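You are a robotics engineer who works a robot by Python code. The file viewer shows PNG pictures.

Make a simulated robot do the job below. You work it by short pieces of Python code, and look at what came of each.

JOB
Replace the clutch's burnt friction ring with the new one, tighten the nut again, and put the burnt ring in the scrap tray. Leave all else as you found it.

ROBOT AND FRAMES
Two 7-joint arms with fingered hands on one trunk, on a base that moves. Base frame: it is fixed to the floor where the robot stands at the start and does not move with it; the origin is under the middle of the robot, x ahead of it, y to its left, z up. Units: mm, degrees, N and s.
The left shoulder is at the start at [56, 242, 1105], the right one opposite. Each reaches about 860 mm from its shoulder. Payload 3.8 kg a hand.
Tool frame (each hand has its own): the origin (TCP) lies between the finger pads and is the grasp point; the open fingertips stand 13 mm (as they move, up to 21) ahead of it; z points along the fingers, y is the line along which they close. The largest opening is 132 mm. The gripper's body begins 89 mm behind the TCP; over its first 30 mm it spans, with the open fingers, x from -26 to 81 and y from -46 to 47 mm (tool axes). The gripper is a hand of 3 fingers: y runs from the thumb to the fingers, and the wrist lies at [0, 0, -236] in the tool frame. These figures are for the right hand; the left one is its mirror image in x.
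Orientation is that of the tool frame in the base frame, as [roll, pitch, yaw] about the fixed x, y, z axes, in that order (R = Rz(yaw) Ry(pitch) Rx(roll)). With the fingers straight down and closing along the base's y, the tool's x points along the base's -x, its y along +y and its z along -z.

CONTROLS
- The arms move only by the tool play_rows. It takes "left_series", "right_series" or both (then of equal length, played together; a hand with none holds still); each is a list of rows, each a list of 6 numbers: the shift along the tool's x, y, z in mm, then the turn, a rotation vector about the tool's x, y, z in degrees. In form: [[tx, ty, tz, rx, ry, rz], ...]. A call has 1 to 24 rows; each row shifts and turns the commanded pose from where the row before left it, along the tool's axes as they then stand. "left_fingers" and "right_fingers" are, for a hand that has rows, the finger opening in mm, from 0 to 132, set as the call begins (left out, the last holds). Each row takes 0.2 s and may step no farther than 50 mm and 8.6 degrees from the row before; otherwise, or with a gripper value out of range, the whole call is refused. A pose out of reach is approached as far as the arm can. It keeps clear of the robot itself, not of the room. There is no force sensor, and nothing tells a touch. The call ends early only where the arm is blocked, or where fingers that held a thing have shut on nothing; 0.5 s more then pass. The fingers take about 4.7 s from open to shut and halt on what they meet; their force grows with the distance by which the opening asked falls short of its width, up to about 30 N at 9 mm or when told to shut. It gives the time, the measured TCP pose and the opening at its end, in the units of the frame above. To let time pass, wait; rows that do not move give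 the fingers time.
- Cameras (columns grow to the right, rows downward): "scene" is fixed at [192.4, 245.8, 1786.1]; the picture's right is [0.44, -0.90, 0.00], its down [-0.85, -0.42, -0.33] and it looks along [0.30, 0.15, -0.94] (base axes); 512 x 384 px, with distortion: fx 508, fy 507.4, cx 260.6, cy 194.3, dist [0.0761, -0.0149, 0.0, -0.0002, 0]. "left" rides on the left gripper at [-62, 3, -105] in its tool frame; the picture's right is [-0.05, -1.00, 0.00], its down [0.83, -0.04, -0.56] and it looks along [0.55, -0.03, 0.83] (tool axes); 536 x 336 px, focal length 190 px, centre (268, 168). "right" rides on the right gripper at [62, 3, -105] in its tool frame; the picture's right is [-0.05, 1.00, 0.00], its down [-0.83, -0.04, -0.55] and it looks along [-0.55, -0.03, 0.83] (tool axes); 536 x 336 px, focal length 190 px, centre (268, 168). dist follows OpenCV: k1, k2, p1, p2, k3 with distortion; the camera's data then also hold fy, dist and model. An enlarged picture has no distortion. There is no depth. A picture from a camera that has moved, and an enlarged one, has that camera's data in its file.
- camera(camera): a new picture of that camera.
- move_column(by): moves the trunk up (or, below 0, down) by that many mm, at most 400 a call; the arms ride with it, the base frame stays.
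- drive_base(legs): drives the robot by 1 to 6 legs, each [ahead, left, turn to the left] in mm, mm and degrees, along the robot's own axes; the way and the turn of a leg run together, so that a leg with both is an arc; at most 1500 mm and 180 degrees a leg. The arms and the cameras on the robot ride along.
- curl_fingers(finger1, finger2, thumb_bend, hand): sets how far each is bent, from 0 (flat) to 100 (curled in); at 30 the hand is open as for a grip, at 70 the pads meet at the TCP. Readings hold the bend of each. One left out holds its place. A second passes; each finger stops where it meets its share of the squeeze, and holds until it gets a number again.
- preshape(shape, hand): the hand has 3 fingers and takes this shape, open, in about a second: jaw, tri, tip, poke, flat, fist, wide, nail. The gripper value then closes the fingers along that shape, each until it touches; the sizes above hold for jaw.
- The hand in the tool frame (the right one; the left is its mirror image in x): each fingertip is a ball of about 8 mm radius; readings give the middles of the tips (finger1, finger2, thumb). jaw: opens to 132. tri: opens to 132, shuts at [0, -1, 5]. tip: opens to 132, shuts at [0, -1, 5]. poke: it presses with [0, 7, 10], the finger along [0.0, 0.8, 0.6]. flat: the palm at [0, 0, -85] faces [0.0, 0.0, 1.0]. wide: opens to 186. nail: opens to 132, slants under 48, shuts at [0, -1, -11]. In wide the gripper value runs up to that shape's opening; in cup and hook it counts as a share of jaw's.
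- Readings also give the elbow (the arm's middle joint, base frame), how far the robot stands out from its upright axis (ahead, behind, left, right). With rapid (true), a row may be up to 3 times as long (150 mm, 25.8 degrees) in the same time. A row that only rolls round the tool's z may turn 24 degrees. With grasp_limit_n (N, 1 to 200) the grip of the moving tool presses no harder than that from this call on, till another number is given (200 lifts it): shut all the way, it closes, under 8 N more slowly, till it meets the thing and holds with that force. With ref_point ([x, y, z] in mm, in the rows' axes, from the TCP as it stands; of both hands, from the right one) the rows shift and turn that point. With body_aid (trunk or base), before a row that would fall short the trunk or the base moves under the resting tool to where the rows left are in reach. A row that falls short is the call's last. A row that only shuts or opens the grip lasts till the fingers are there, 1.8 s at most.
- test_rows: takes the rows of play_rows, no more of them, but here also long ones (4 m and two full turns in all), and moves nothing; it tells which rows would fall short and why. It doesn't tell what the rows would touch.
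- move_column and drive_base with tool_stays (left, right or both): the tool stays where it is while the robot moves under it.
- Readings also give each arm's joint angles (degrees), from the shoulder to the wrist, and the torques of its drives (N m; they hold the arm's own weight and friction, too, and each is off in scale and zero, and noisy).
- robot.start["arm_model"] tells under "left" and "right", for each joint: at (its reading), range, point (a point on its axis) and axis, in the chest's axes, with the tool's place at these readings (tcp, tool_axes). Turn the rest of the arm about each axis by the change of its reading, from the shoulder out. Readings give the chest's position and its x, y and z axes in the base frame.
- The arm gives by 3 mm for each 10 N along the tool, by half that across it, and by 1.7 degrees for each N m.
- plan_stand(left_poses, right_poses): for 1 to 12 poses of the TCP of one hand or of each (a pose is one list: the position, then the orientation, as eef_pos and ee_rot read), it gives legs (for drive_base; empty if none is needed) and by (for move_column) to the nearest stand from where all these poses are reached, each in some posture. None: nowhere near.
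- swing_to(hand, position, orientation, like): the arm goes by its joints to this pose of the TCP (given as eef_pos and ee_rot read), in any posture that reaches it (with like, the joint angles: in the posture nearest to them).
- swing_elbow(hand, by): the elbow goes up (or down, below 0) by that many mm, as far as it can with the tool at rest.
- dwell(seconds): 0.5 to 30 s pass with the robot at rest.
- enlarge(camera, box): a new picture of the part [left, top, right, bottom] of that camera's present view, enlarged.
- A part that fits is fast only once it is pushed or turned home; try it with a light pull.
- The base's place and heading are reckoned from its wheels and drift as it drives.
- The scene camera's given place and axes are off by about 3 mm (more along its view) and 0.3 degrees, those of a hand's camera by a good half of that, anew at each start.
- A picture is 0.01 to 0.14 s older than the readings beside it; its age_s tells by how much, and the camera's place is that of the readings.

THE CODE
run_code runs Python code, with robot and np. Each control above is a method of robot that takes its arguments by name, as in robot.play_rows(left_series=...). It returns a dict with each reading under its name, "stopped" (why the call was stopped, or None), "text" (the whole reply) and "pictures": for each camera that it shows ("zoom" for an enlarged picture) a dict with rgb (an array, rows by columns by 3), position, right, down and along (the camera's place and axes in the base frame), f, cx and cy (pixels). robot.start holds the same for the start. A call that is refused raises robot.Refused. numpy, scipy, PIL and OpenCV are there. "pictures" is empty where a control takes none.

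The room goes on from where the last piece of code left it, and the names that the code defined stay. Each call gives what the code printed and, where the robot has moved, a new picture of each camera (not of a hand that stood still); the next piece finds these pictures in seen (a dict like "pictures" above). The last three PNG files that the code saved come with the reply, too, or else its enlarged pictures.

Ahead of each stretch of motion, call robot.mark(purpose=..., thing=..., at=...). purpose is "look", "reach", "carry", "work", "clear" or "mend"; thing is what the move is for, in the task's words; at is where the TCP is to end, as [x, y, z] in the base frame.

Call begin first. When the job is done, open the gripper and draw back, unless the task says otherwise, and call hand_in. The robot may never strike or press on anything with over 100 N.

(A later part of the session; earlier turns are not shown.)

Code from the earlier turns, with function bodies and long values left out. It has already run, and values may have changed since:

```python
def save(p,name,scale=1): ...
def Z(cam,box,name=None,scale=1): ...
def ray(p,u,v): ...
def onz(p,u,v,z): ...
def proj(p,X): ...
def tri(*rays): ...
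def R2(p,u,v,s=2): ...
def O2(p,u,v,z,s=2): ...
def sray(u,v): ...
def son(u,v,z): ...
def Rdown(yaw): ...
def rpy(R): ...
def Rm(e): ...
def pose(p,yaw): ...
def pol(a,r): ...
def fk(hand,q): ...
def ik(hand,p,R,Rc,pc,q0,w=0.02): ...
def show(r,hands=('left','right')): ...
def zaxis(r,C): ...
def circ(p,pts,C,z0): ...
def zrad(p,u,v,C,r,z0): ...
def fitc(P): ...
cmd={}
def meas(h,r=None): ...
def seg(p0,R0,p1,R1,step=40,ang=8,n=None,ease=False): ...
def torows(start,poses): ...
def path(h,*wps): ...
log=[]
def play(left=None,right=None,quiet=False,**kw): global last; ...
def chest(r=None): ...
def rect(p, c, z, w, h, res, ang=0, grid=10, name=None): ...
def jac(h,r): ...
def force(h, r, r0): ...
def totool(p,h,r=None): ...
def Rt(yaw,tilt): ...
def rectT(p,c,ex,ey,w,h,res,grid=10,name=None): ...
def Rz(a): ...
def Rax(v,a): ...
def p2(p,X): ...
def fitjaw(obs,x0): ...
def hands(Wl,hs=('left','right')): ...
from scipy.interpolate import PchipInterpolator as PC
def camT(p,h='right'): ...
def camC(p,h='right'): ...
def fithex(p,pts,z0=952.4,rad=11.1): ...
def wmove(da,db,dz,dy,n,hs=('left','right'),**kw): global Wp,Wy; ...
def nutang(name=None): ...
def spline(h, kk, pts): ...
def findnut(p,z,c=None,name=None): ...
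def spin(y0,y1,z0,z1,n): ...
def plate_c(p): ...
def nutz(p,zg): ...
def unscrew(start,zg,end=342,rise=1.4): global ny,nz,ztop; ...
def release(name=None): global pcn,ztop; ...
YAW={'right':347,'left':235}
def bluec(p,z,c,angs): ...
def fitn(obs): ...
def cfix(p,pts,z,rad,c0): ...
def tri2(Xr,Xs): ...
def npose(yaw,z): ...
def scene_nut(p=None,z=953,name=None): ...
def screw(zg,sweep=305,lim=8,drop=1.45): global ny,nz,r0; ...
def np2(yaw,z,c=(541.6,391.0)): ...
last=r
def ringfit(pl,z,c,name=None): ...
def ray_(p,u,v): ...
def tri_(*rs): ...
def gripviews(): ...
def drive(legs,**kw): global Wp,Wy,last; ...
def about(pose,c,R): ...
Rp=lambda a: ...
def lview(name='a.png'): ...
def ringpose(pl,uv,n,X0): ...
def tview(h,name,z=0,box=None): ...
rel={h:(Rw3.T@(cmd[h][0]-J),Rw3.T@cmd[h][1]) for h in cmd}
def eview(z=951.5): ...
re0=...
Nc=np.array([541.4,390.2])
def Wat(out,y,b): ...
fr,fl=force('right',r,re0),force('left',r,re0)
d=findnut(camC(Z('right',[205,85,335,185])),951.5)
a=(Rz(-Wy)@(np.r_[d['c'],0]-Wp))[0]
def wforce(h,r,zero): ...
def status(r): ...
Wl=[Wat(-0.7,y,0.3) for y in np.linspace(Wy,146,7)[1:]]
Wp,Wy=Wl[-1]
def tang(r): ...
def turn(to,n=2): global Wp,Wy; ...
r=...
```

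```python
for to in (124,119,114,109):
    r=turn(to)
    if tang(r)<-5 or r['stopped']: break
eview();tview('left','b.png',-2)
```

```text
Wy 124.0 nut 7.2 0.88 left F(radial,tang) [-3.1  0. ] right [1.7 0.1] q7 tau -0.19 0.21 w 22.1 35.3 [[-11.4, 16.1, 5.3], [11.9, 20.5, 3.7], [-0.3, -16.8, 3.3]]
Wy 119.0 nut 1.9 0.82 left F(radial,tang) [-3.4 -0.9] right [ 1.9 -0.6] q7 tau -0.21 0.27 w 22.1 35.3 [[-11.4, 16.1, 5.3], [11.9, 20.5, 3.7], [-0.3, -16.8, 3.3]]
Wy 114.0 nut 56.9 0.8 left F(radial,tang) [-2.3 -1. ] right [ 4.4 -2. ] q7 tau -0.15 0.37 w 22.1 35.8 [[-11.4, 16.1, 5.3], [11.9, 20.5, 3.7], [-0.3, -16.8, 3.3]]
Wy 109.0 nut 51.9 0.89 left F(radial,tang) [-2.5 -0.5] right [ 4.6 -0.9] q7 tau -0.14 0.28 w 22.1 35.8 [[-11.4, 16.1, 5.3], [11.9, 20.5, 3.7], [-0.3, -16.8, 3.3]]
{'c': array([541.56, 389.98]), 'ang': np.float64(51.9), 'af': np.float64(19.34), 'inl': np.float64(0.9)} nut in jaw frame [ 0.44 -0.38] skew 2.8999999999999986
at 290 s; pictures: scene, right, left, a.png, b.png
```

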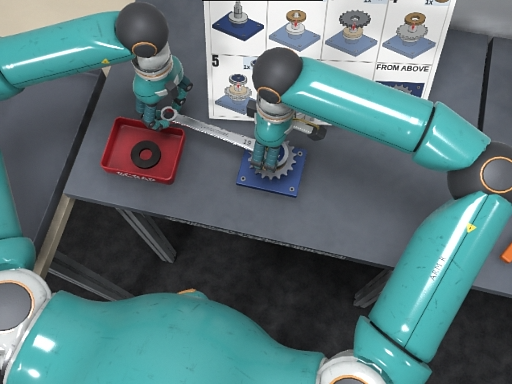

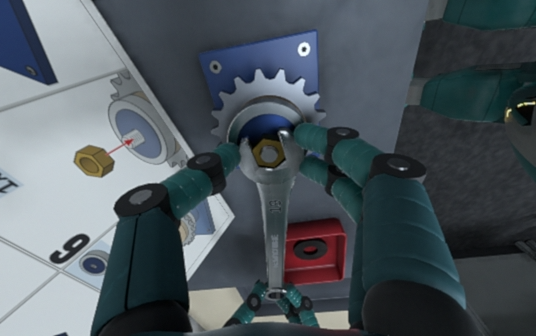

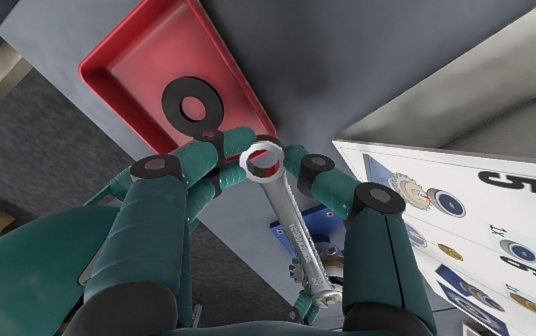

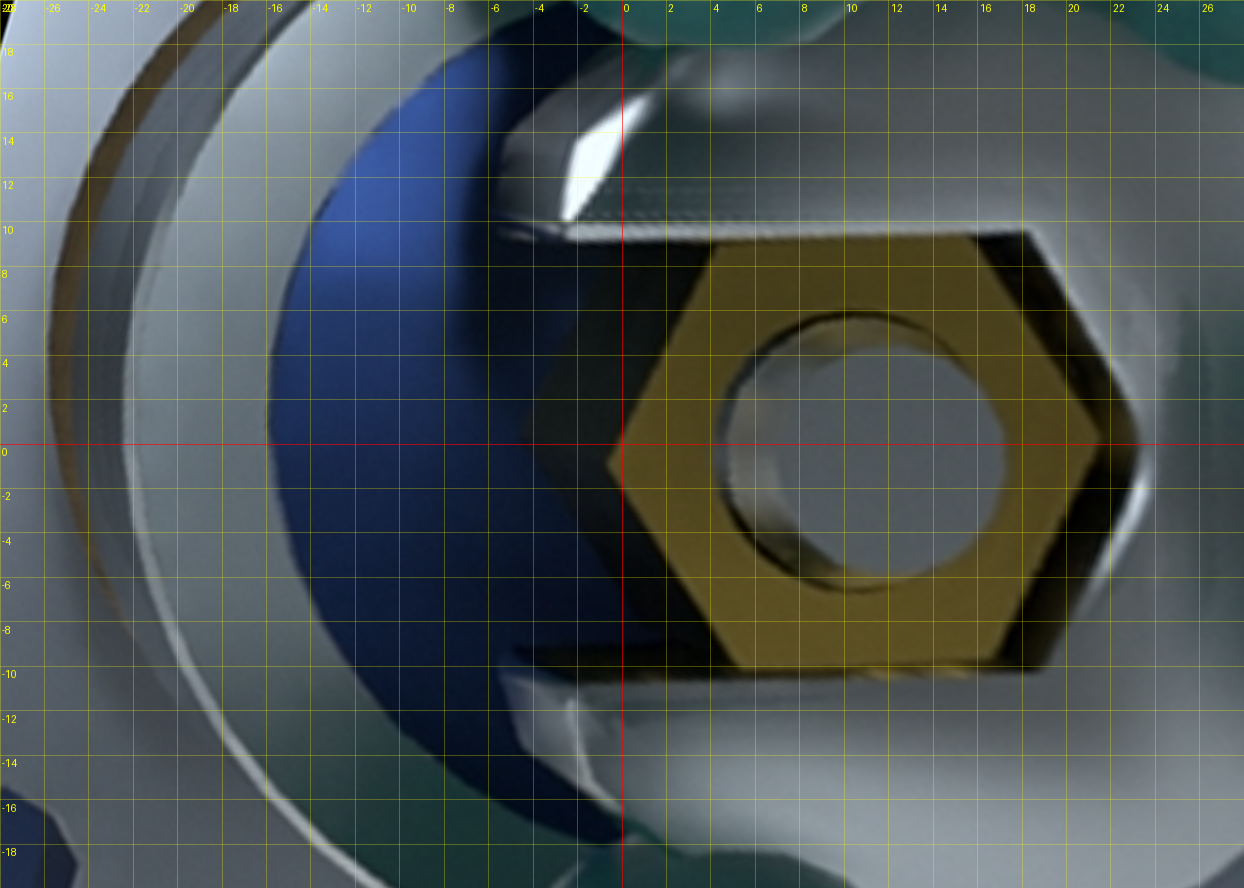

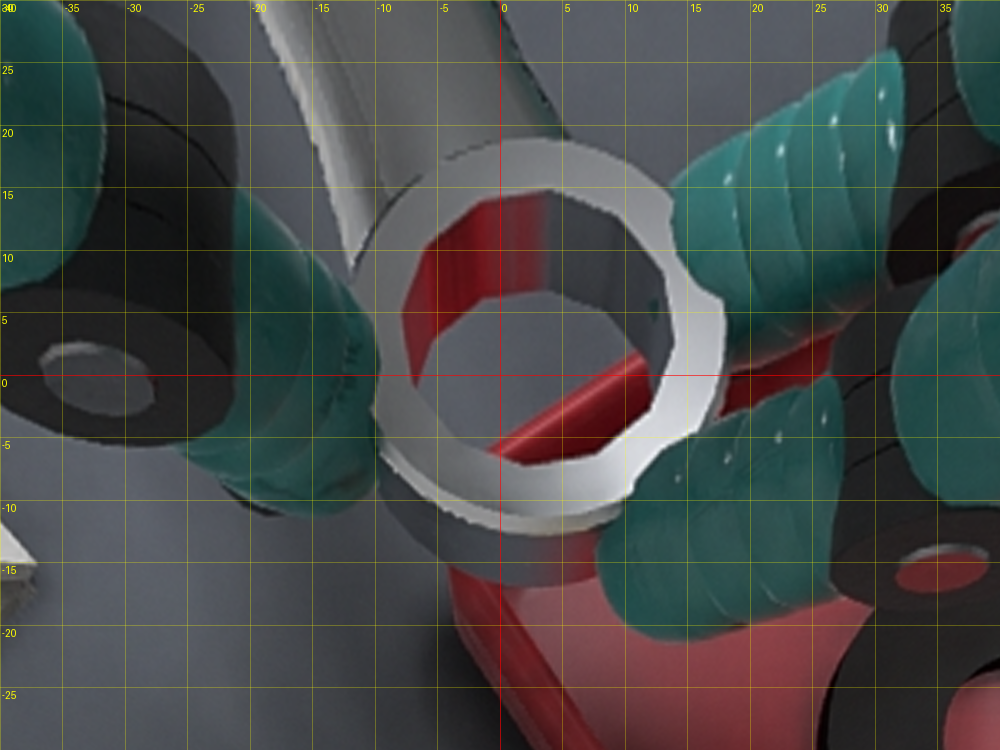

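```python
for to in (103,97):
    r=turn(to)
    if tang(r)<-4 or r['stopped']: break
eview();tview('left','b.png',-2)
```

```text
Wy 103.0 nut 45.4 0.92 left F(radial,tang) [-4.3 -1.7] right [ 5.  -0.4] q7 tau -0.09 0.25 w 21.8 35.8 [[-11.4, 16.1, 5.3], [12.4, 19.5, 3.7], [-0.3, -16.8, 3.3]]
Wy 97.0 nut 39.7 0.95 left F(radial,tang) [-4.5 -1.5] right [4.  1.2] q7 tau -0.11 0.23 w 21.8 35.9 [[-11.4, 16.1, 5.3], [12.4, 19.5, 3.7], [-0.3, -16.8, 3.3]]
{'c': array([541.74, 389.98]), 'ang': np.float64(39.8), 'af': np.float64(19.36), 'inl': np.float64(0.95)} nut in jaw frame [ 0.44 -0.61] skew 2.799999999999997
at 292 s; pictures: scene, right, left, a.png, b.png
```

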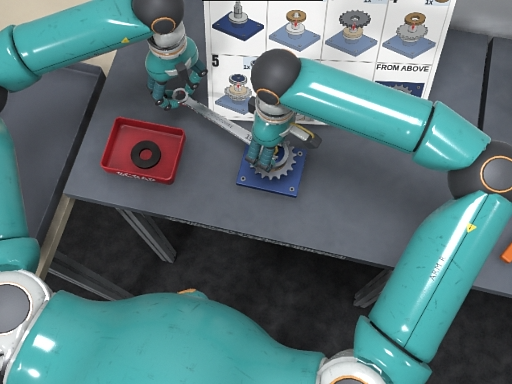

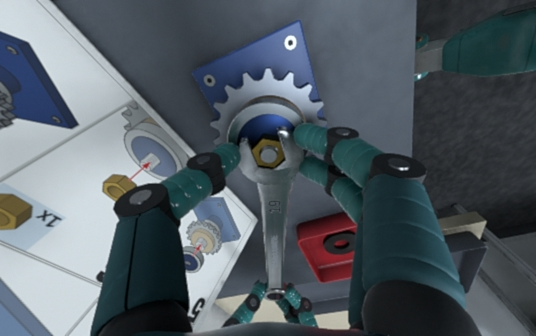

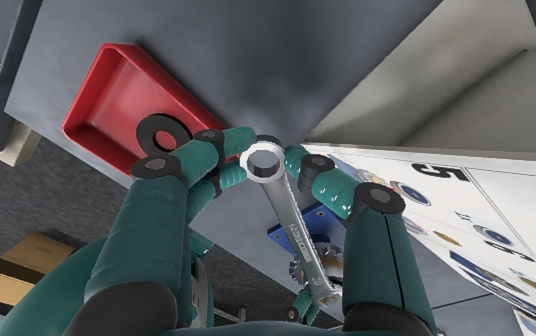

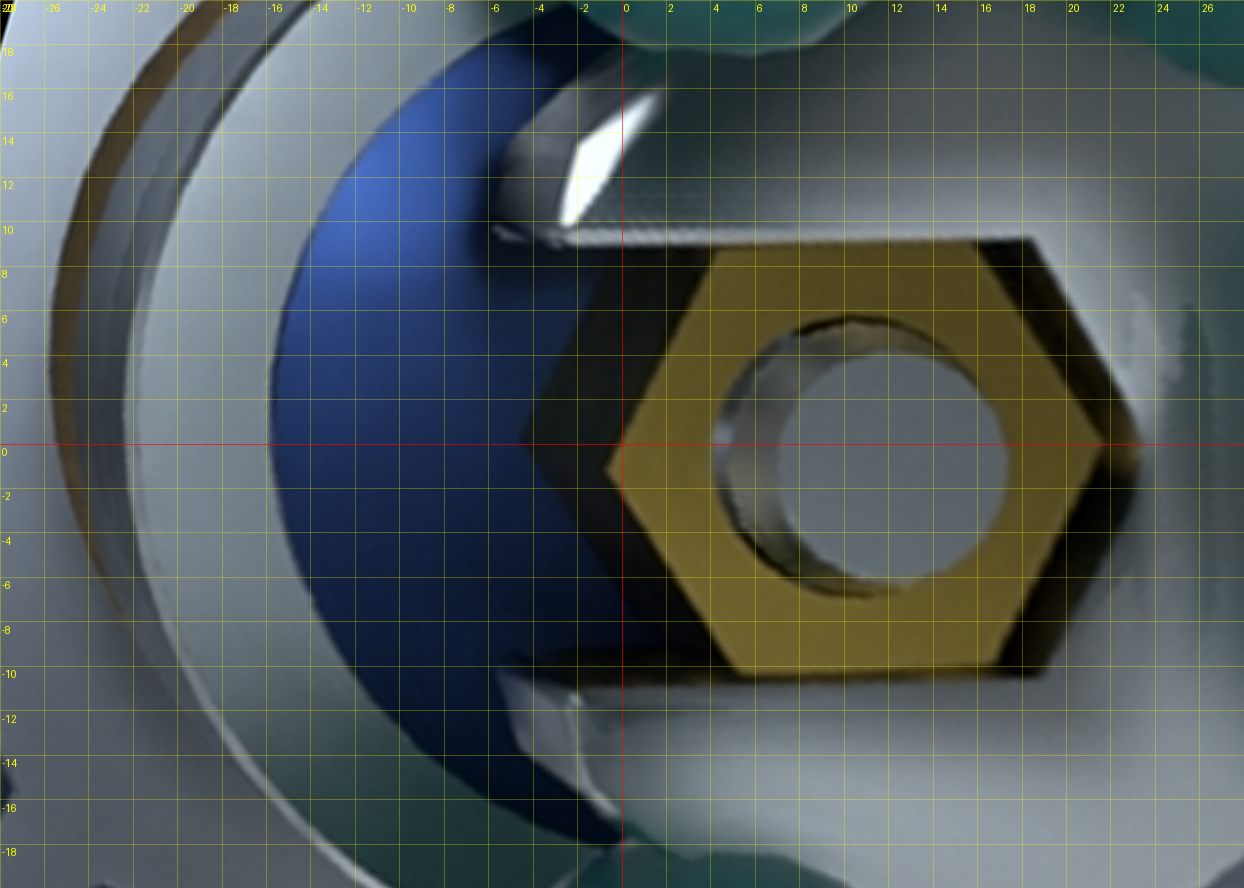

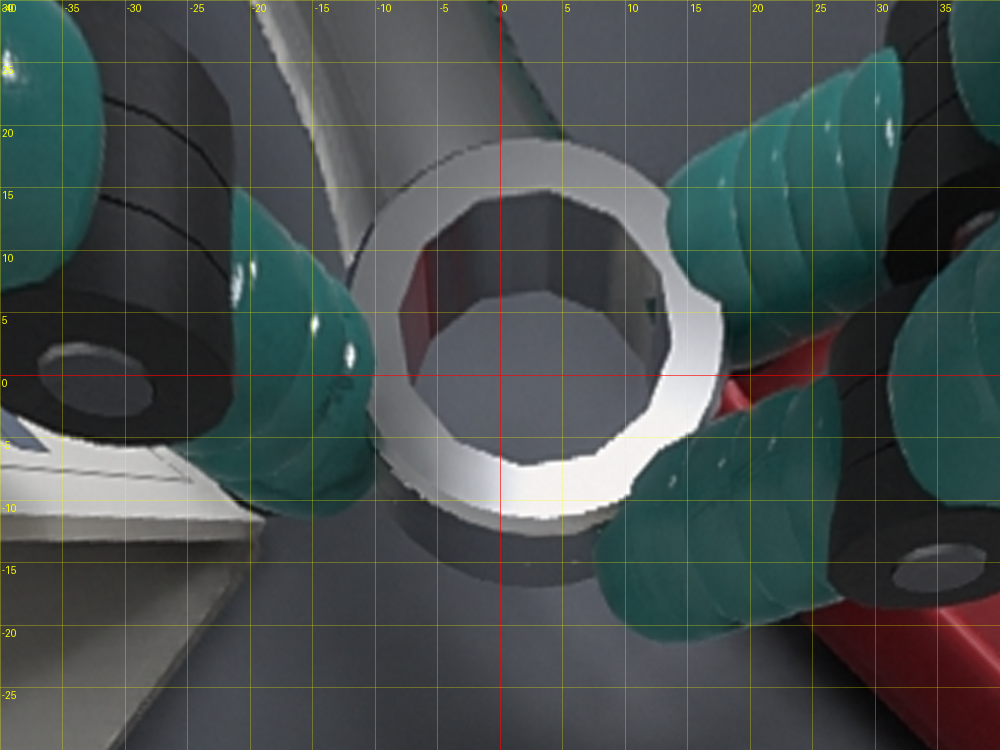

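```python
print(robot.start['stands out'],[ (r['t'],list(r['pictures'])) for r in log[-14:]])
Rc,pc=chest();fw=np.r_[pol(13,1),0]
def Wfromring(ring,hd,z=870):
    Wy_=hd+13.7;return np.r_[np.array(ring)-pol(hd,203),z],Wy_
for adv in (0,40,60,80):
    for ring in ((740,695),(760,693),(782,690)):
        p,R=hands([Wfromring(ring,-3)])['left'][0]
        q,e,el=ik('left',p,R,Rc,pc+adv*fw,np.array([110,60,-70,50,-85,95,-100.]));print(adv,ring,p.round(),q.round(),round(e,1))
r=robot.camera(camera='left');save(r['pictures']['left'],'a.png',2);pL0=r['pictures']['left']
r=robot.camera(camera='right');save(r['pictures']['right'],'b.png',2);pR0=r['pictures']['right']
save(robot.start['pictures']['scene'],'c.png',2)
```

```text
[455.0, 280.0, 616.0, 340.0] [(279.8, []), (280.9, []), (282.0, []), (282.9, []), (284.7, []), (285.5, []), (286.3, []), (287.1, []), (288.0, []), (288.8, []), (289.5, []), (290.5, []), (291.4, []), (292.2, [])]
0 (740, 695) [742. 693. 869.] [ 118.   28.  -78.   11.  -87.   90. -123.] 6.7
0 (760, 693) [762. 691. 869.] [ 118.   28.  -81.   11.  -84.   88. -123.] 21.9
0 (782, 690) [784. 688. 869.] [ 118.   27.  -83.   11.  -83.   86. -122.] 38.5
40 (740, 695) [742. 693. 869.] [ 112.   45.  -73.   47.  -89.   91. -104.] 0.0
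40 (760, 693) [762. 691. 869.] [ 115.   38.  -74.   33.  -90.   91. -111.] 0.0
40 (782, 690) [784. 688. 869.] [ 118.   27.  -78.   11.  -86.   90. -122.] 7.2
60 (740, 695) [742. 693. 869.] [111.  50. -72.  58. -89.  91. -98.] 0.0
60 (760, 693) [762. 691. 869.] [ 113.   44.  -73.   48.  -90.   91. -103.] 0.0
60 (782, 690) [784. 688. 869.] [ 115.   37.  -74.   32.  -90.   91. -110.] 0.0
80 (740, 695) [742. 693. 869.] [110.  53. -72.  66. -89.  91. -94.] 0.0
80 (760, 693) [762. 691. 869.] [111.  49. -72.  58. -89.  91. -98.] 0.0
80 (782, 690) [784. 688. 869.] [ 113.   43.  -73.   47.  -90.   91. -103.] 0.0
at 292 s; pictures: a.png, b.png, c.png
```

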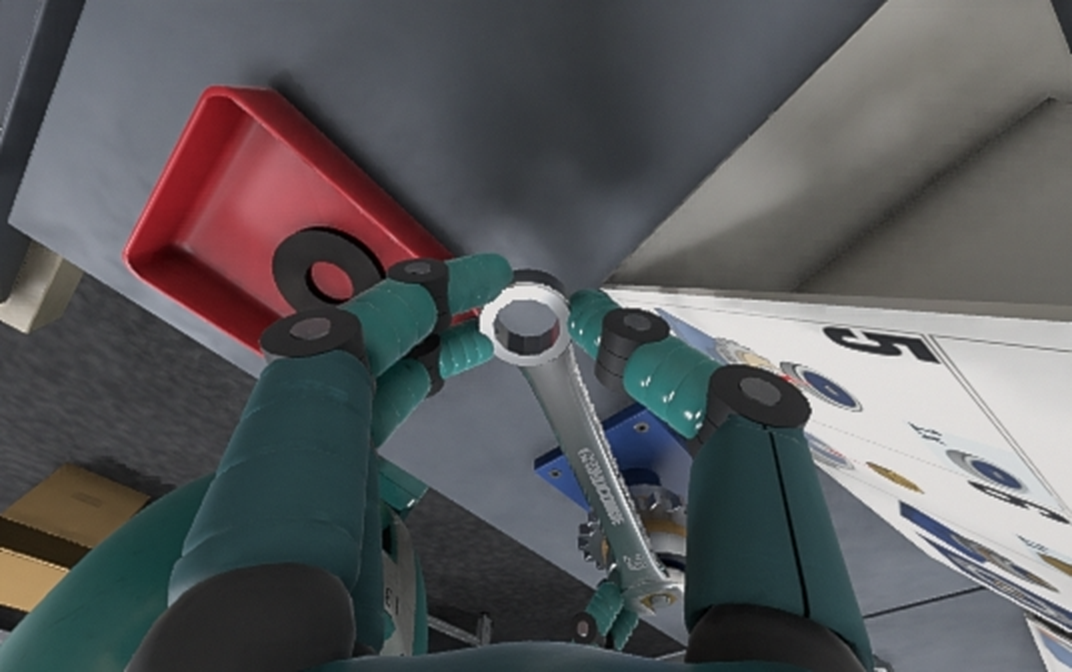

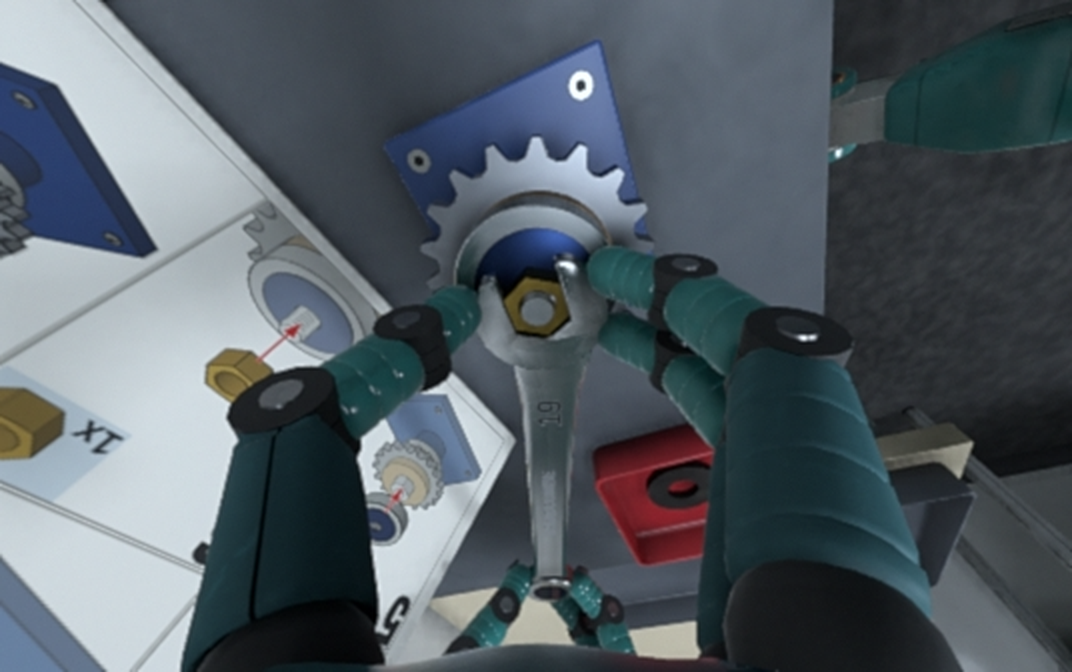

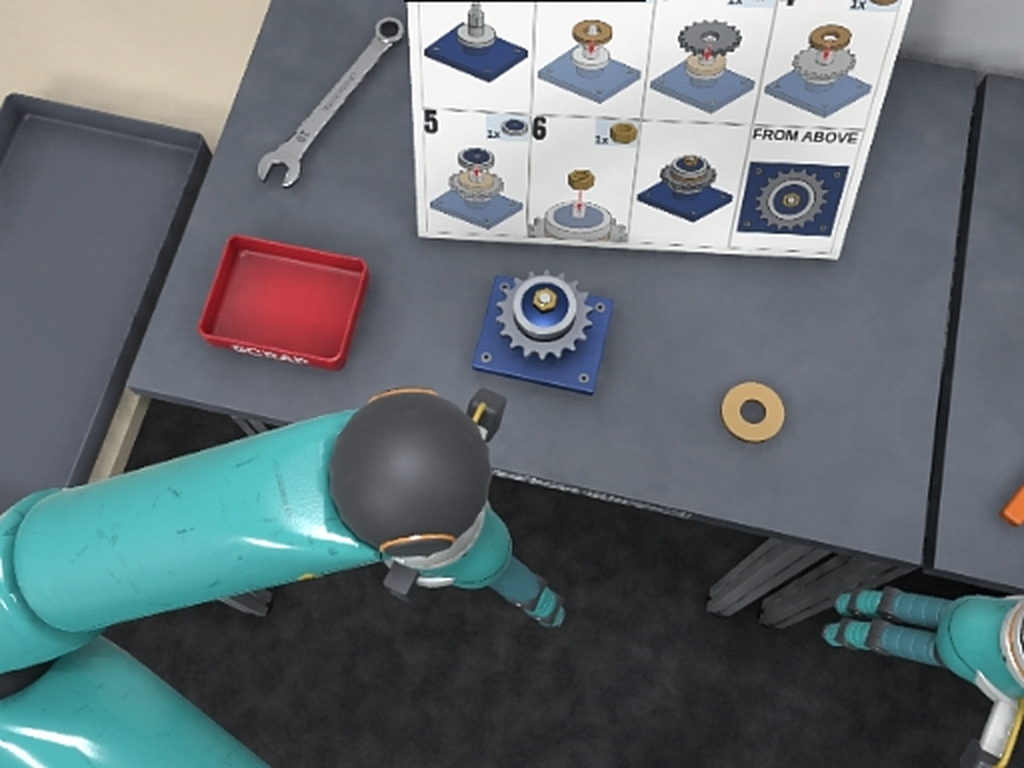

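```python
S0=np.array([583,550.]);Sm=np.array([[0.924,0.384],[-0.384,0.924]])
for uv in ((605,285),(745,140),(885,2),(795,288),(1050,97),(1050,2),(1070,50),(10,220),(82,2)):
    X=O2(pL0,*uv,861);print(uv,X.round(0),(Sm@(X[:2]-S0)).round(0))
s0=robot.start['pictures']['scene']
h0=O2(s0,279,166,870);r0_=O2(s0,389.5,30,875);print('orig head',h0,'ring',r0_,np.degrees(np.arctan2(*(r0_-h0)[1::-1])))
Z('left',[380,0,536,160],'a.png',2);Z('scene',[110,0,270,120],'b.png',2)
for r in log[::-1]:
    if r['pictures']: print(r['t'],list(r['pictures']))
```

```text
(605, 285) [585. 546. 861.] [ 1. -4.]
(745, 140) [670. 583. 861.] [93. -3.]
(885, 2) [727. 606. 861.] [155.  -4.]
(795, 288) [678. 495. 861.] [ 66. -87.]
(1050, 97) [787. 538. 861.] [184. -89.]
(1050, 2) [782. 576. 861.] [194. -53.]
(1070, 50) [791. 554. 861.] [194. -76.]
(10, 220) [326. 726. 861.] [-170.  261.]
(82, 2) [451. 757. 861.] [-43. 242.]
orig head [588.  721.9 870. ] ring [784.83 698.99 875.  ] -6.63896741948027
at 292 s; pictures: a.png, b.png
```

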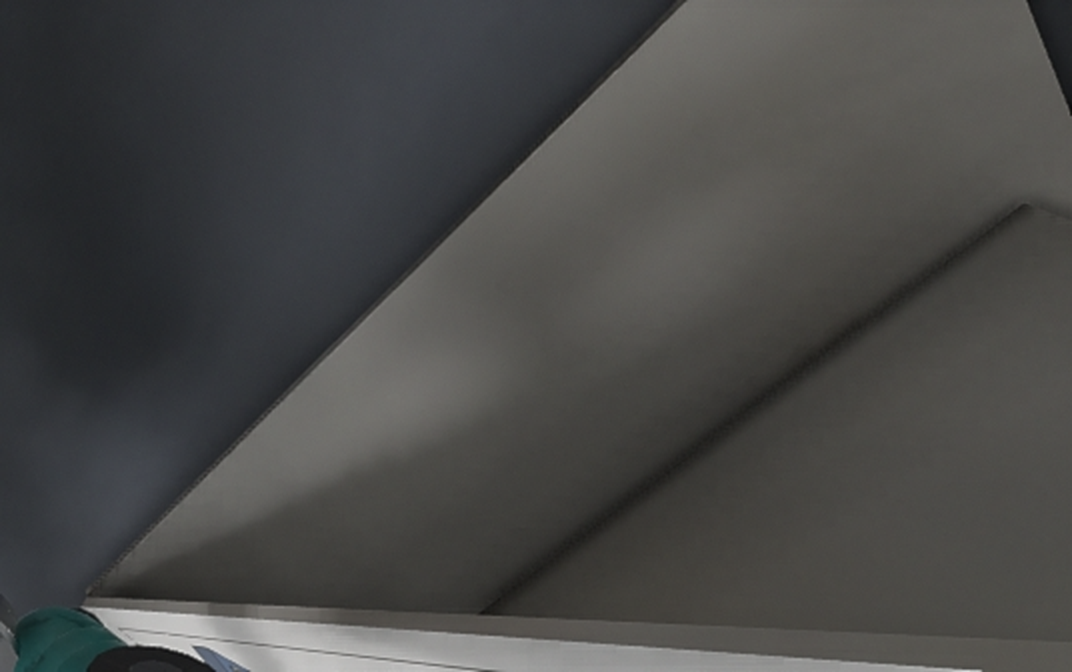

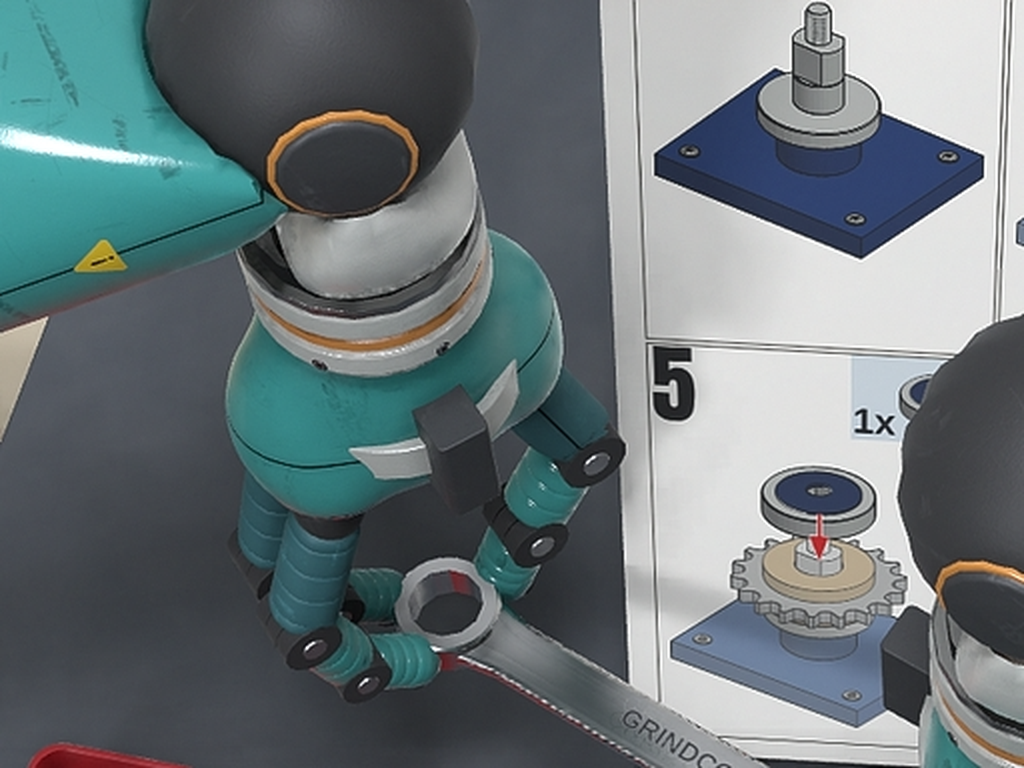

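```python
Jd=np.array([570.,633.]);Yd=64.0
Wl=[Wat(-0.3,98.5,0.3)];p0=Wl[0][0]
Wl+=[(p0+[0,0,4],98.5),(p0+[0,0,14],98.5)]
v=PC([0,4,9],np.array([np.r_[p0+[0,0,14],98.5],[525,490,975,86],[Jd[0]-44,Jd[1]-14,935,Yd]]))(np.arange(1,10))
Wl2=[(q[:3],q[3]) for q in v]
H=hands(Wl+Wl2)
t=robot.test_rows(**{h+'_series':torows(cmd[h],H[h]) for h in H});print(t['text'])
Rc,pc=chest()
for h in cmd:
    print(h,ik(h,*hands([(np.r_[Jd,879],Yd)])[h][0],Rc,pc+45*fw,np.array(last[h+'_joint angles'])))
    print(h,ik(h,*H[h][-1],Rc,pc,np.array(last[h+'_joint angles'])))
if t['text'].startswith('every'):
    robot.mark(purpose='carry',thing='wrench',at=[776,698,875])
    r=play(**hands(Wl),quiet=True);Wp,Wy=Wl[-1];print(r['left_width'],r['right_width'],r['right_fingertips'],r['left_fingertips'])
    tview('right','a.png',0.5);tview('left','b.png',-2)
```

```text
every row is in reach
left fingertips at the last pose, as now bent (base frame): [[663.0, 794.0, 926.0], [639.0, 787.0, 928.0], [666.0, 759.0, 928.0]]
right fingertips at the last pose, as now bent (base frame): [[500.0, 624.0, 929.0], [512.0, 646.0, 930.0], [546.0, 602.0, 931.0]]
left (array([108.35,  58.2 , -69.92,  55.73, -90.  ,  93.17, -55.95]), np.float64(0.009061789498182756), array([ 401.95,  802.13, 1095.61]))
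left (array([113.9 ,  58.17, -69.43,  53.57, -89.26,  98.81, -56.59]), np.float64(0.01061442784760522), array([ 361.13,  784.91, 1122.08]))
right (array([129.63,   6.47, -83.51,  51.41, 102.42, -85.75, -56.18]), np.float64(0.019983364089566098), array([ 512.62,  336.45, 1125.6 ]))
right (array([134.5 ,   8.11, -81.24,  50.34, 105.42, -90.37, -57.14]), np.float64(0.02104992179115569), array([ 464.37,  323.49, 1156.08]))
21.9 35.9 [[11.5, 23.6, 5.6], [-12.5, 28.1, 4.5], [-0.3, -25.4, 4.4]] [[-11.7, 15.2, 4.0], [12.0, 19.5, 3.7], [0.0, -16.8, 2.5]]
at 293 s; pictures: scene, right, left, a.png, b.png
```

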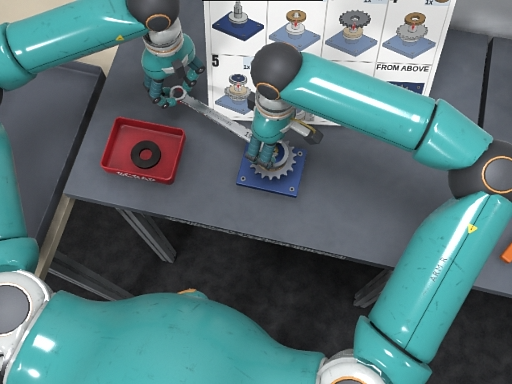

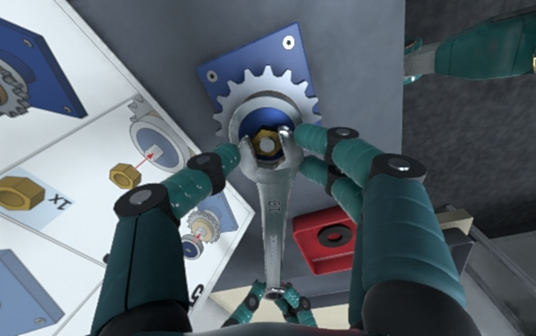

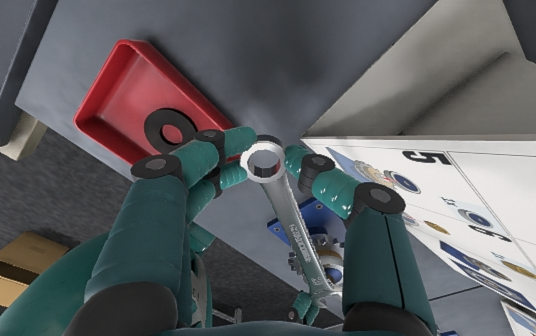

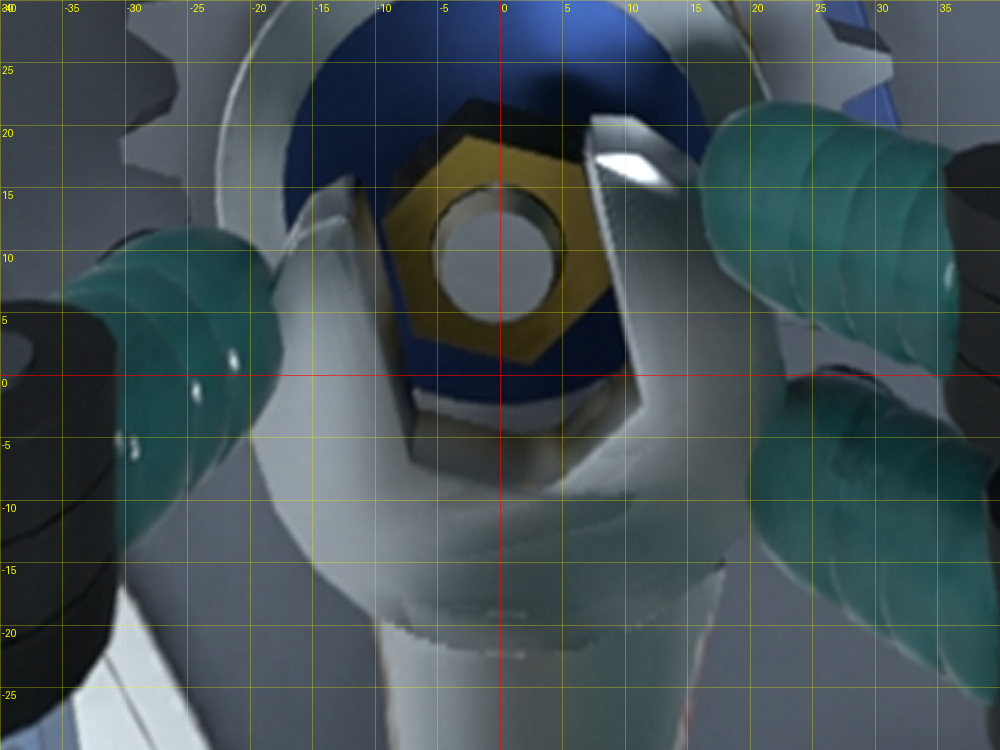

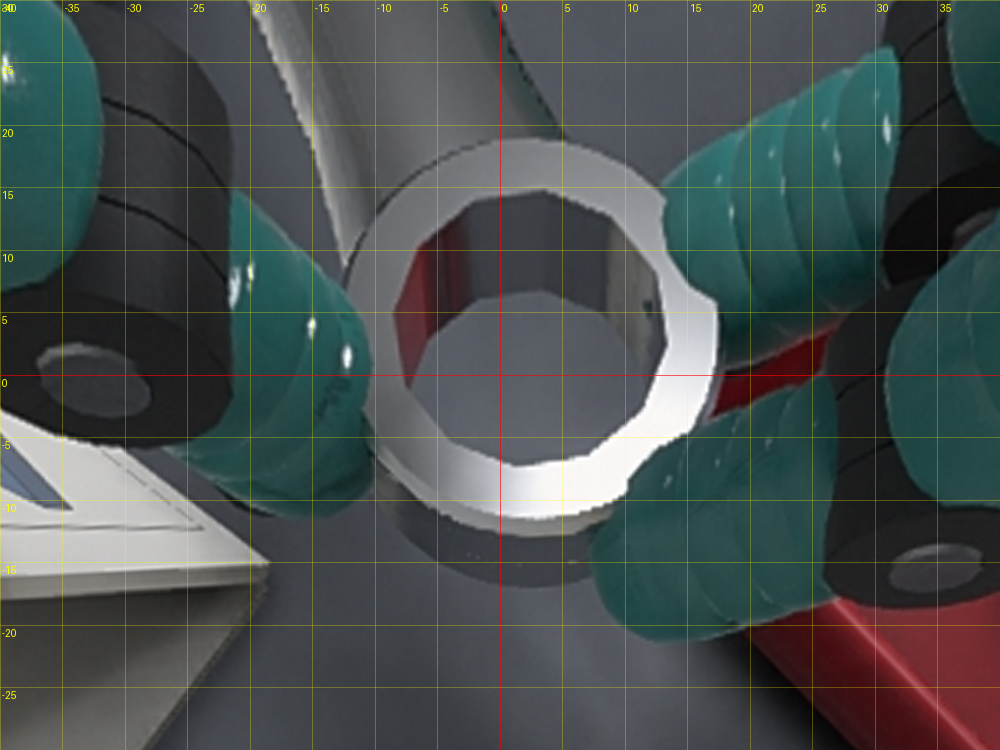

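```python
r=play(**hands(Wl2));Wp,Wy=Wl2[-1]
try: print(scene_nut(name='c.png'))
except Exception as e: print(e)
```

```text
t 295.7 stopped None
left [660.0, 773.5, 933.3] [179.2, 1.1, -154.8] w 21.4 jaw bend [66.0, 64.0, 64.0]
  tips [[-11.7, 15.2, 4.0], [12.0, 19.5, 3.7], [0.0, -16.8, 2.5]]
  q [112.6, 57.4, -66.4, 53.3, -91.7, 99.7, -56.5] tau [17.89, 5.24, 5.53, 1.27, 0.44, 0.4, -0.03] elb [363.1, 784.8, 1116.8]
right [526.0, 617.8, 934.1] [-179.9, 0.9, -128.9] w 35.9 jaw bend [60.0, 58.0, 60.0]
  tips [[11.5, 23.6, 5.6], [-12.5, 28.1, 4.5], [-0.3, -25.4, 4.4]]
  q [135.1, 8.1, -82.6, 50.3, 107.0, -90.0, -57.4] tau [17.92, 6.75, 4.05, -2.15, -0.54, 0.81, 0.24] elb [465.2, 327.5, 1158.9]
base [85.3, 329.4, 13.0] chest [124.1, 337.3, 1072.7]
left cmd [658.15 775.62 934.23] err [ 1.85 -2.12 -0.93] [ 0.15 -0.14  0.02]
right cmd [527.57 619.78 935.03] err [-1.57 -1.98 -0.93] [-0.27  0.14  0.1 ]
(np.float64(961.31), np.float64(12.54), {'c': array([552.  , 371.92]), 'ang': np.float64(12.4), 'af': np.float64(45.14), 'inl': np.float64(0.17)})
at 296 s; pictures: scene, right, left, c.png
```

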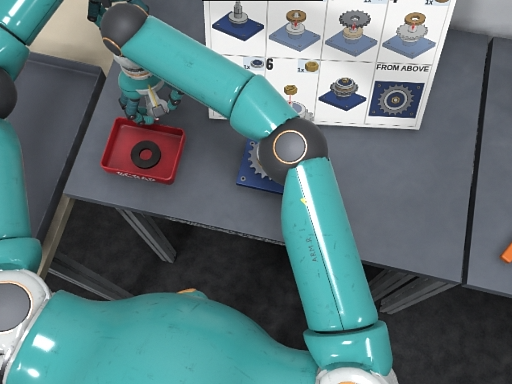

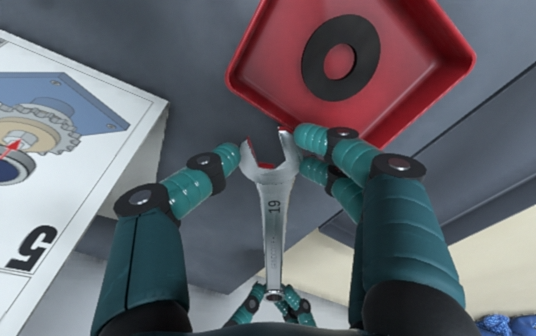

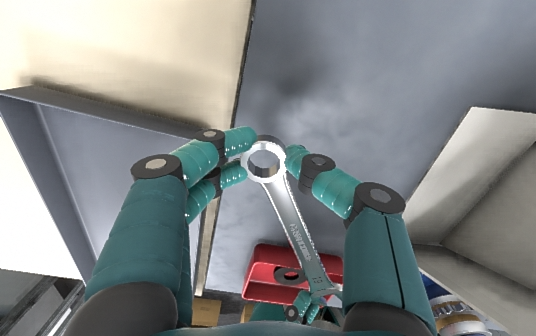

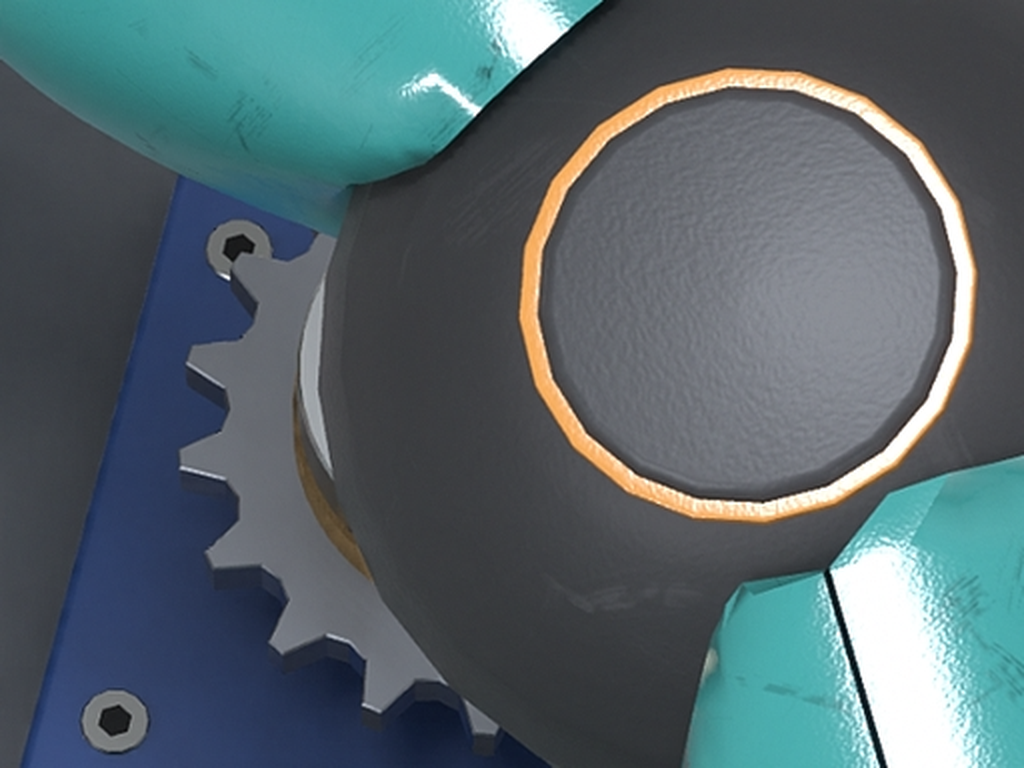

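```python
e0={h:meas(h)[0]-cmd[h][0] for h in cmd}
r=drive([[45,0,0]])
dd=np.mean([meas(h)[0]-cmd[h][0]-e0[h] for h in cmd],0);dd[2]=0;print(dd)
for h in cmd: cmd[h]=(cmd[h][0]+dd,cmd[h][1])
Wp=Wp+dd;print(Wp,Wy)
if not r['stopped'] and np.linalg.norm(Wp[:2]-Jd)<15:
    Wl=[(np.r_[Jd,z],Wy) for z in (918,900,887,880)]
    r1=r;r=play(**hands(Wl));Wp,Wy=Wl[-1];print(force('left',r,r1),force('right',r,r1))
    Z('right',[220,256,330,326],'a.png');Z('left',[275,265,375,328],'b.png')
```

```text
[ 85.3 329.4  13. ] [124.8 337.   13. ] None {'left': array([ 4.45,  3.98, -3.23]), 'right': array([ 1.83,  2.22, -0.93])}
[3.   5.15 0.  ]
[568.5  631.75 935.  ] 64.0
t 298.2 stopped None
left [702.5, 787.7, 876.6] [179.4, 0.9, -154.4] w 21.6 jaw bend [66.0, 64.0, 64.0]
  tips [[-11.7, 15.2, 4.0], [12.0, 19.5, 3.7], [0.0, -16.8, 2.5]]
  q [107.0, 57.2, -66.9, 55.3, -92.3, 94.3, -55.5] tau [18.87, 5.52, 5.98, 0.48, 0.43, 0.49, -0.12] elb [402.1, 800.5, 1089.3]
right [568.4, 630.3, 879.0] [-179.6, 1.1, -128.7] w 36.2 jaw bend [61.0, 58.0, 60.0]
  tips [[12.1, 23.7, 4.7], [-12.5, 28.1, 4.5], [-0.3, -25.4, 4.4]]
  q [129.8, 7.3, -84.2, 52.9, 102.9, -85.4, -55.8] tau [17.44, 6.53, 4.64, -2.2, -0.46, 0.42, 0.15] elb [515.8, 335.3, 1127.4]
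base [124.9, 337.0, 13.0] chest [167.1, 347.5, 1072.1]
left cmd [702.15 789.62 879.23] err [ 0.35 -1.92 -2.63] [-0.11 -0.04  0.41]
right cmd [571.57 633.78 880.03] err [-3.17 -3.48 -1.03] [-0.3  -0.22  0.29]
[0.34 0.24 0.52] [-0.06  0.05 -0.05]
at 298 s; pictures: scene, right, left, a.png, b.png
```

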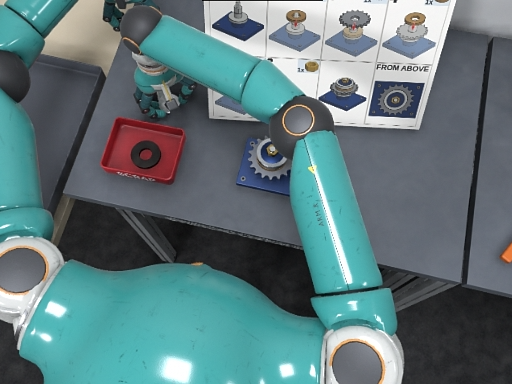

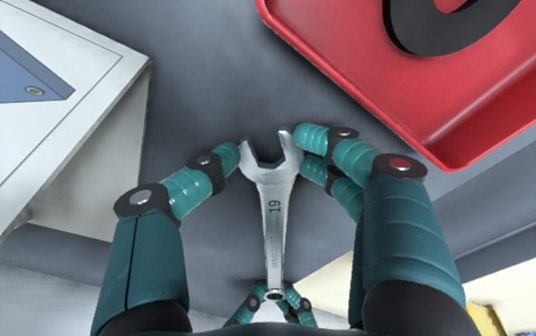

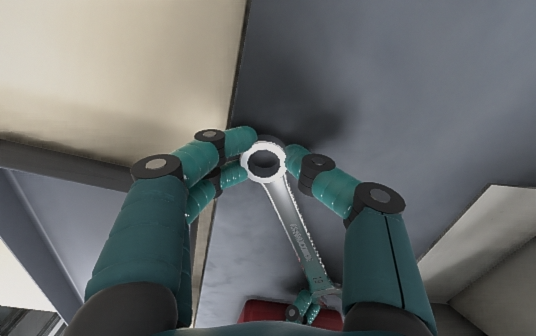

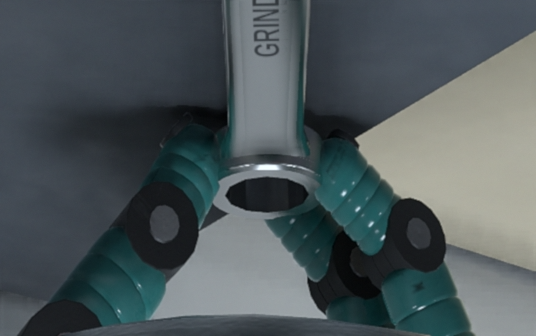

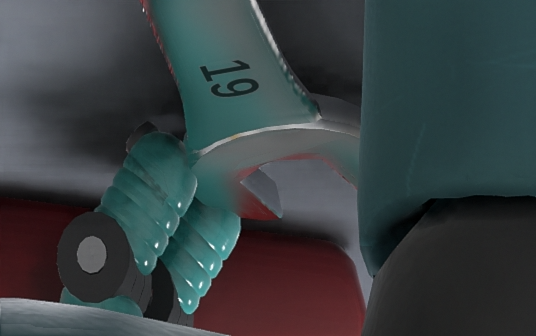

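```python
pR,RR=cmd['right'];YAW['right']=231
Rr=[(pR-[0,0,1.5],RR),(pR-[0,0,1.5],RR),(pR+[0,0,8],RR)]
sv=cmd['right'];cmd['right']=Rr[-1]
Rr+=spline('right',[2,5,11,17],[[566,628,935,231],[530,560,1000,226],[440,350,1015,208],[400,150,1010,193]]);cmd['right']=sv
pL,RL=cmd['left'];tgt=np.array([768,697,pL[2]])
ss=PC([0,1,11,12],[0,0.04,0.96,1])(np.arange(1,13))
L=[(pL,RL)]*5+[(pL+(tgt-pL)*s,Rz(-56*s)@RL) for s in ss]
t=robot.test_rows(left_series=torows(cmd['left'],L),right_series=torows(cmd['right'],Rr));print(t['text'],np.linalg.norm(np.array(torows(cmd['right'],Rr))[:,:3],axis=1).max())
if t['text'].startswith('every'):
    robot.mark(purpose='carry',thing='wrench',at=[float(v) for v in tgt])
    r1=last;r=play(left=L,right=Rr,right_fingers=48)
    tview('left','a.png',-2);ps=Z('scene',[100,0,260,120],'b.png',2);print(scene_nut(name='c.png'))
```

```text
Traceback (most recent call last):
  File "code134", line 8, in <module>
    t=robot.test_rows(left_series=torows(cmd['left'],L),right_series=torows(cmd['right'],Rr));print(t['text'],np.linalg.norm(np.array(torows(cmd['right'],Rr))[:,:3],axis=1).max())
Refused: give rows for one hand, or as many for the one as for the other
at 298 s; pictures: none, as the robot has not moved
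```

```python
L=L+[L[-1]]*(len(Rr)-len(L))
t=robot.test_rows(left_series=torows(cmd['left'],L),right_series=torows(cmd['right'],Rr));mx=np.linalg.norm(np.array(torows(cmd['right'],Rr))[:,:3],axis=1).max();print(t['text'],mx)
if t['text'].startswith('every') and mx<50:
    robot.mark(purpose='carry',thing='wrench',at=[float(v) for v in tgt])
    r1=last;r=play(left=L,right=Rr,right_fingers=48)
    tview('left','a.png',-2);ps=Z('scene',[100,0,260,120],'b.png',2);print(scene_nut(name='c.png'))
```

```text
right hand would fall short: row 18, 19, 20 (row 18: joint 4 at its end (1 is at the shoulder); short by 29.0 mm and 2.0 degrees; the last pose is in reach with the trunk moved by -50.0 mm; with body_aid the robot looks for a place from which the rows are in reach)
left fingertips at the last pose, as now bent (base frame): [[787.0, 701.0, 873.0], [768.0, 717.0, 874.0], [760.0, 680.0, 872.0]]
right fingertips at the last pose, as now bent (base frame): [[383.0, 167.0, 1007.0], [405.0, 177.0, 1006.0], [406.0, 121.0, 1007.0]] 41.06016690843678
at 298 s; pictures: scene
```

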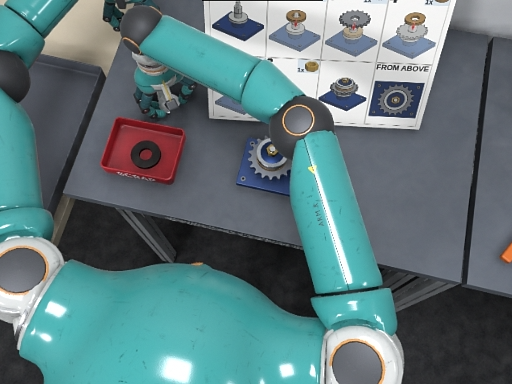

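```python
YAW['right']=231
Rr=Rr[:3];sv=cmd['right'];cmd['right']=Rr[-1]
Rr+=spline('right',[2,5,10,15],[[566,628,935,231],[535,560,1000,226],[505,380,1020,208],[550,195,1020,193]]);cmd['right']=sv
L=L[:len(Rr)]
t=robot.test_rows(left_series=torows(cmd['left'],L),right_series=torows(cmd['right'],Rr));mx=np.linalg.norm(np.array(torows(cmd['right'],Rr))[:,:3],axis=1).max();print(t['text'],mx)
if t['text'].startswith('every') and mx<50:
    robot.mark(purpose='carry',thing='wrench',at=[float(v) for v in tgt])
    r1=last;r=play(left=L,right=Rr,right_fingers=48)
    tview('left','a.png',-2);ps=Z('scene',[100,0,260,120],'b.png',2);print(scene_nut(name='c.png'))
```

```text
every row is in reach
left fingertips at the last pose, as now bent (base frame): [[787.0, 701.0, 873.0], [768.0, 717.0, 874.0], [760.0, 680.0, 872.0]]
right fingertips at the last pose, as now bent (base frame): [[532.0, 213.0, 1017.0], [555.0, 222.0, 1016.0], [556.0, 167.0, 1017.0]] 40.386873781015964
t 302.2 stopped None
left [768.9, 693.6, 877.0] [179.3, 1.2, 149.5] w 21.5 jaw bend [66.0, 64.0, 64.0]
  tips [[-11.7, 15.2, 4.0], [12.0, 19.5, 3.7], [0.0, -16.8, 2.5]]
  q [114.7, 35.7, -69.2, 28.6, -93.9, 92.8, -115.8] tau [20.63, 5.22, 3.63, 0.37, 0.03, 0.01, 0.05] elb [463.6, 691.2, 1091.8]
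right [550.6, 191.3, 1020.2] [-179.8, 0.0, -166.7] w 47.9 jaw bend [55.0, 55.0, 56.0]
  tips [[11.7, 31.7, 6.2], [-11.6, 31.5, 4.5], [-0.4, -33.0, 3.0]]
  q [133.1, 91.0, -75.8, 125.2, 119.6, -97.8, -24.4] tau [9.27, -1.61, 5.28, -2.87, -0.09, 0.06, 0.26] elb [470.6, -90.7, 1200.6]
base [124.9, 337.0, 13.0] chest [167.1, 347.5, 1072.1]
left cmd [768.   697.   879.23] err [ 0.9  -3.4  -2.23] [-0.16 -0.24  0.32]
right cmd [ 550.  195. 1020.] err [ 0.6 -3.7  0.2] [-0.19 -0.05  0.3 ]
(np.float64(952.3), np.float64(0.01), {'c': array([539.82, 394.22]), 'ang': np.float64(41.0), 'af': np.float64(18.94), 'inl': np.float64(1.0)})
at 302 s; pictures: scene, right, left, a.png, b.png, c.png
```

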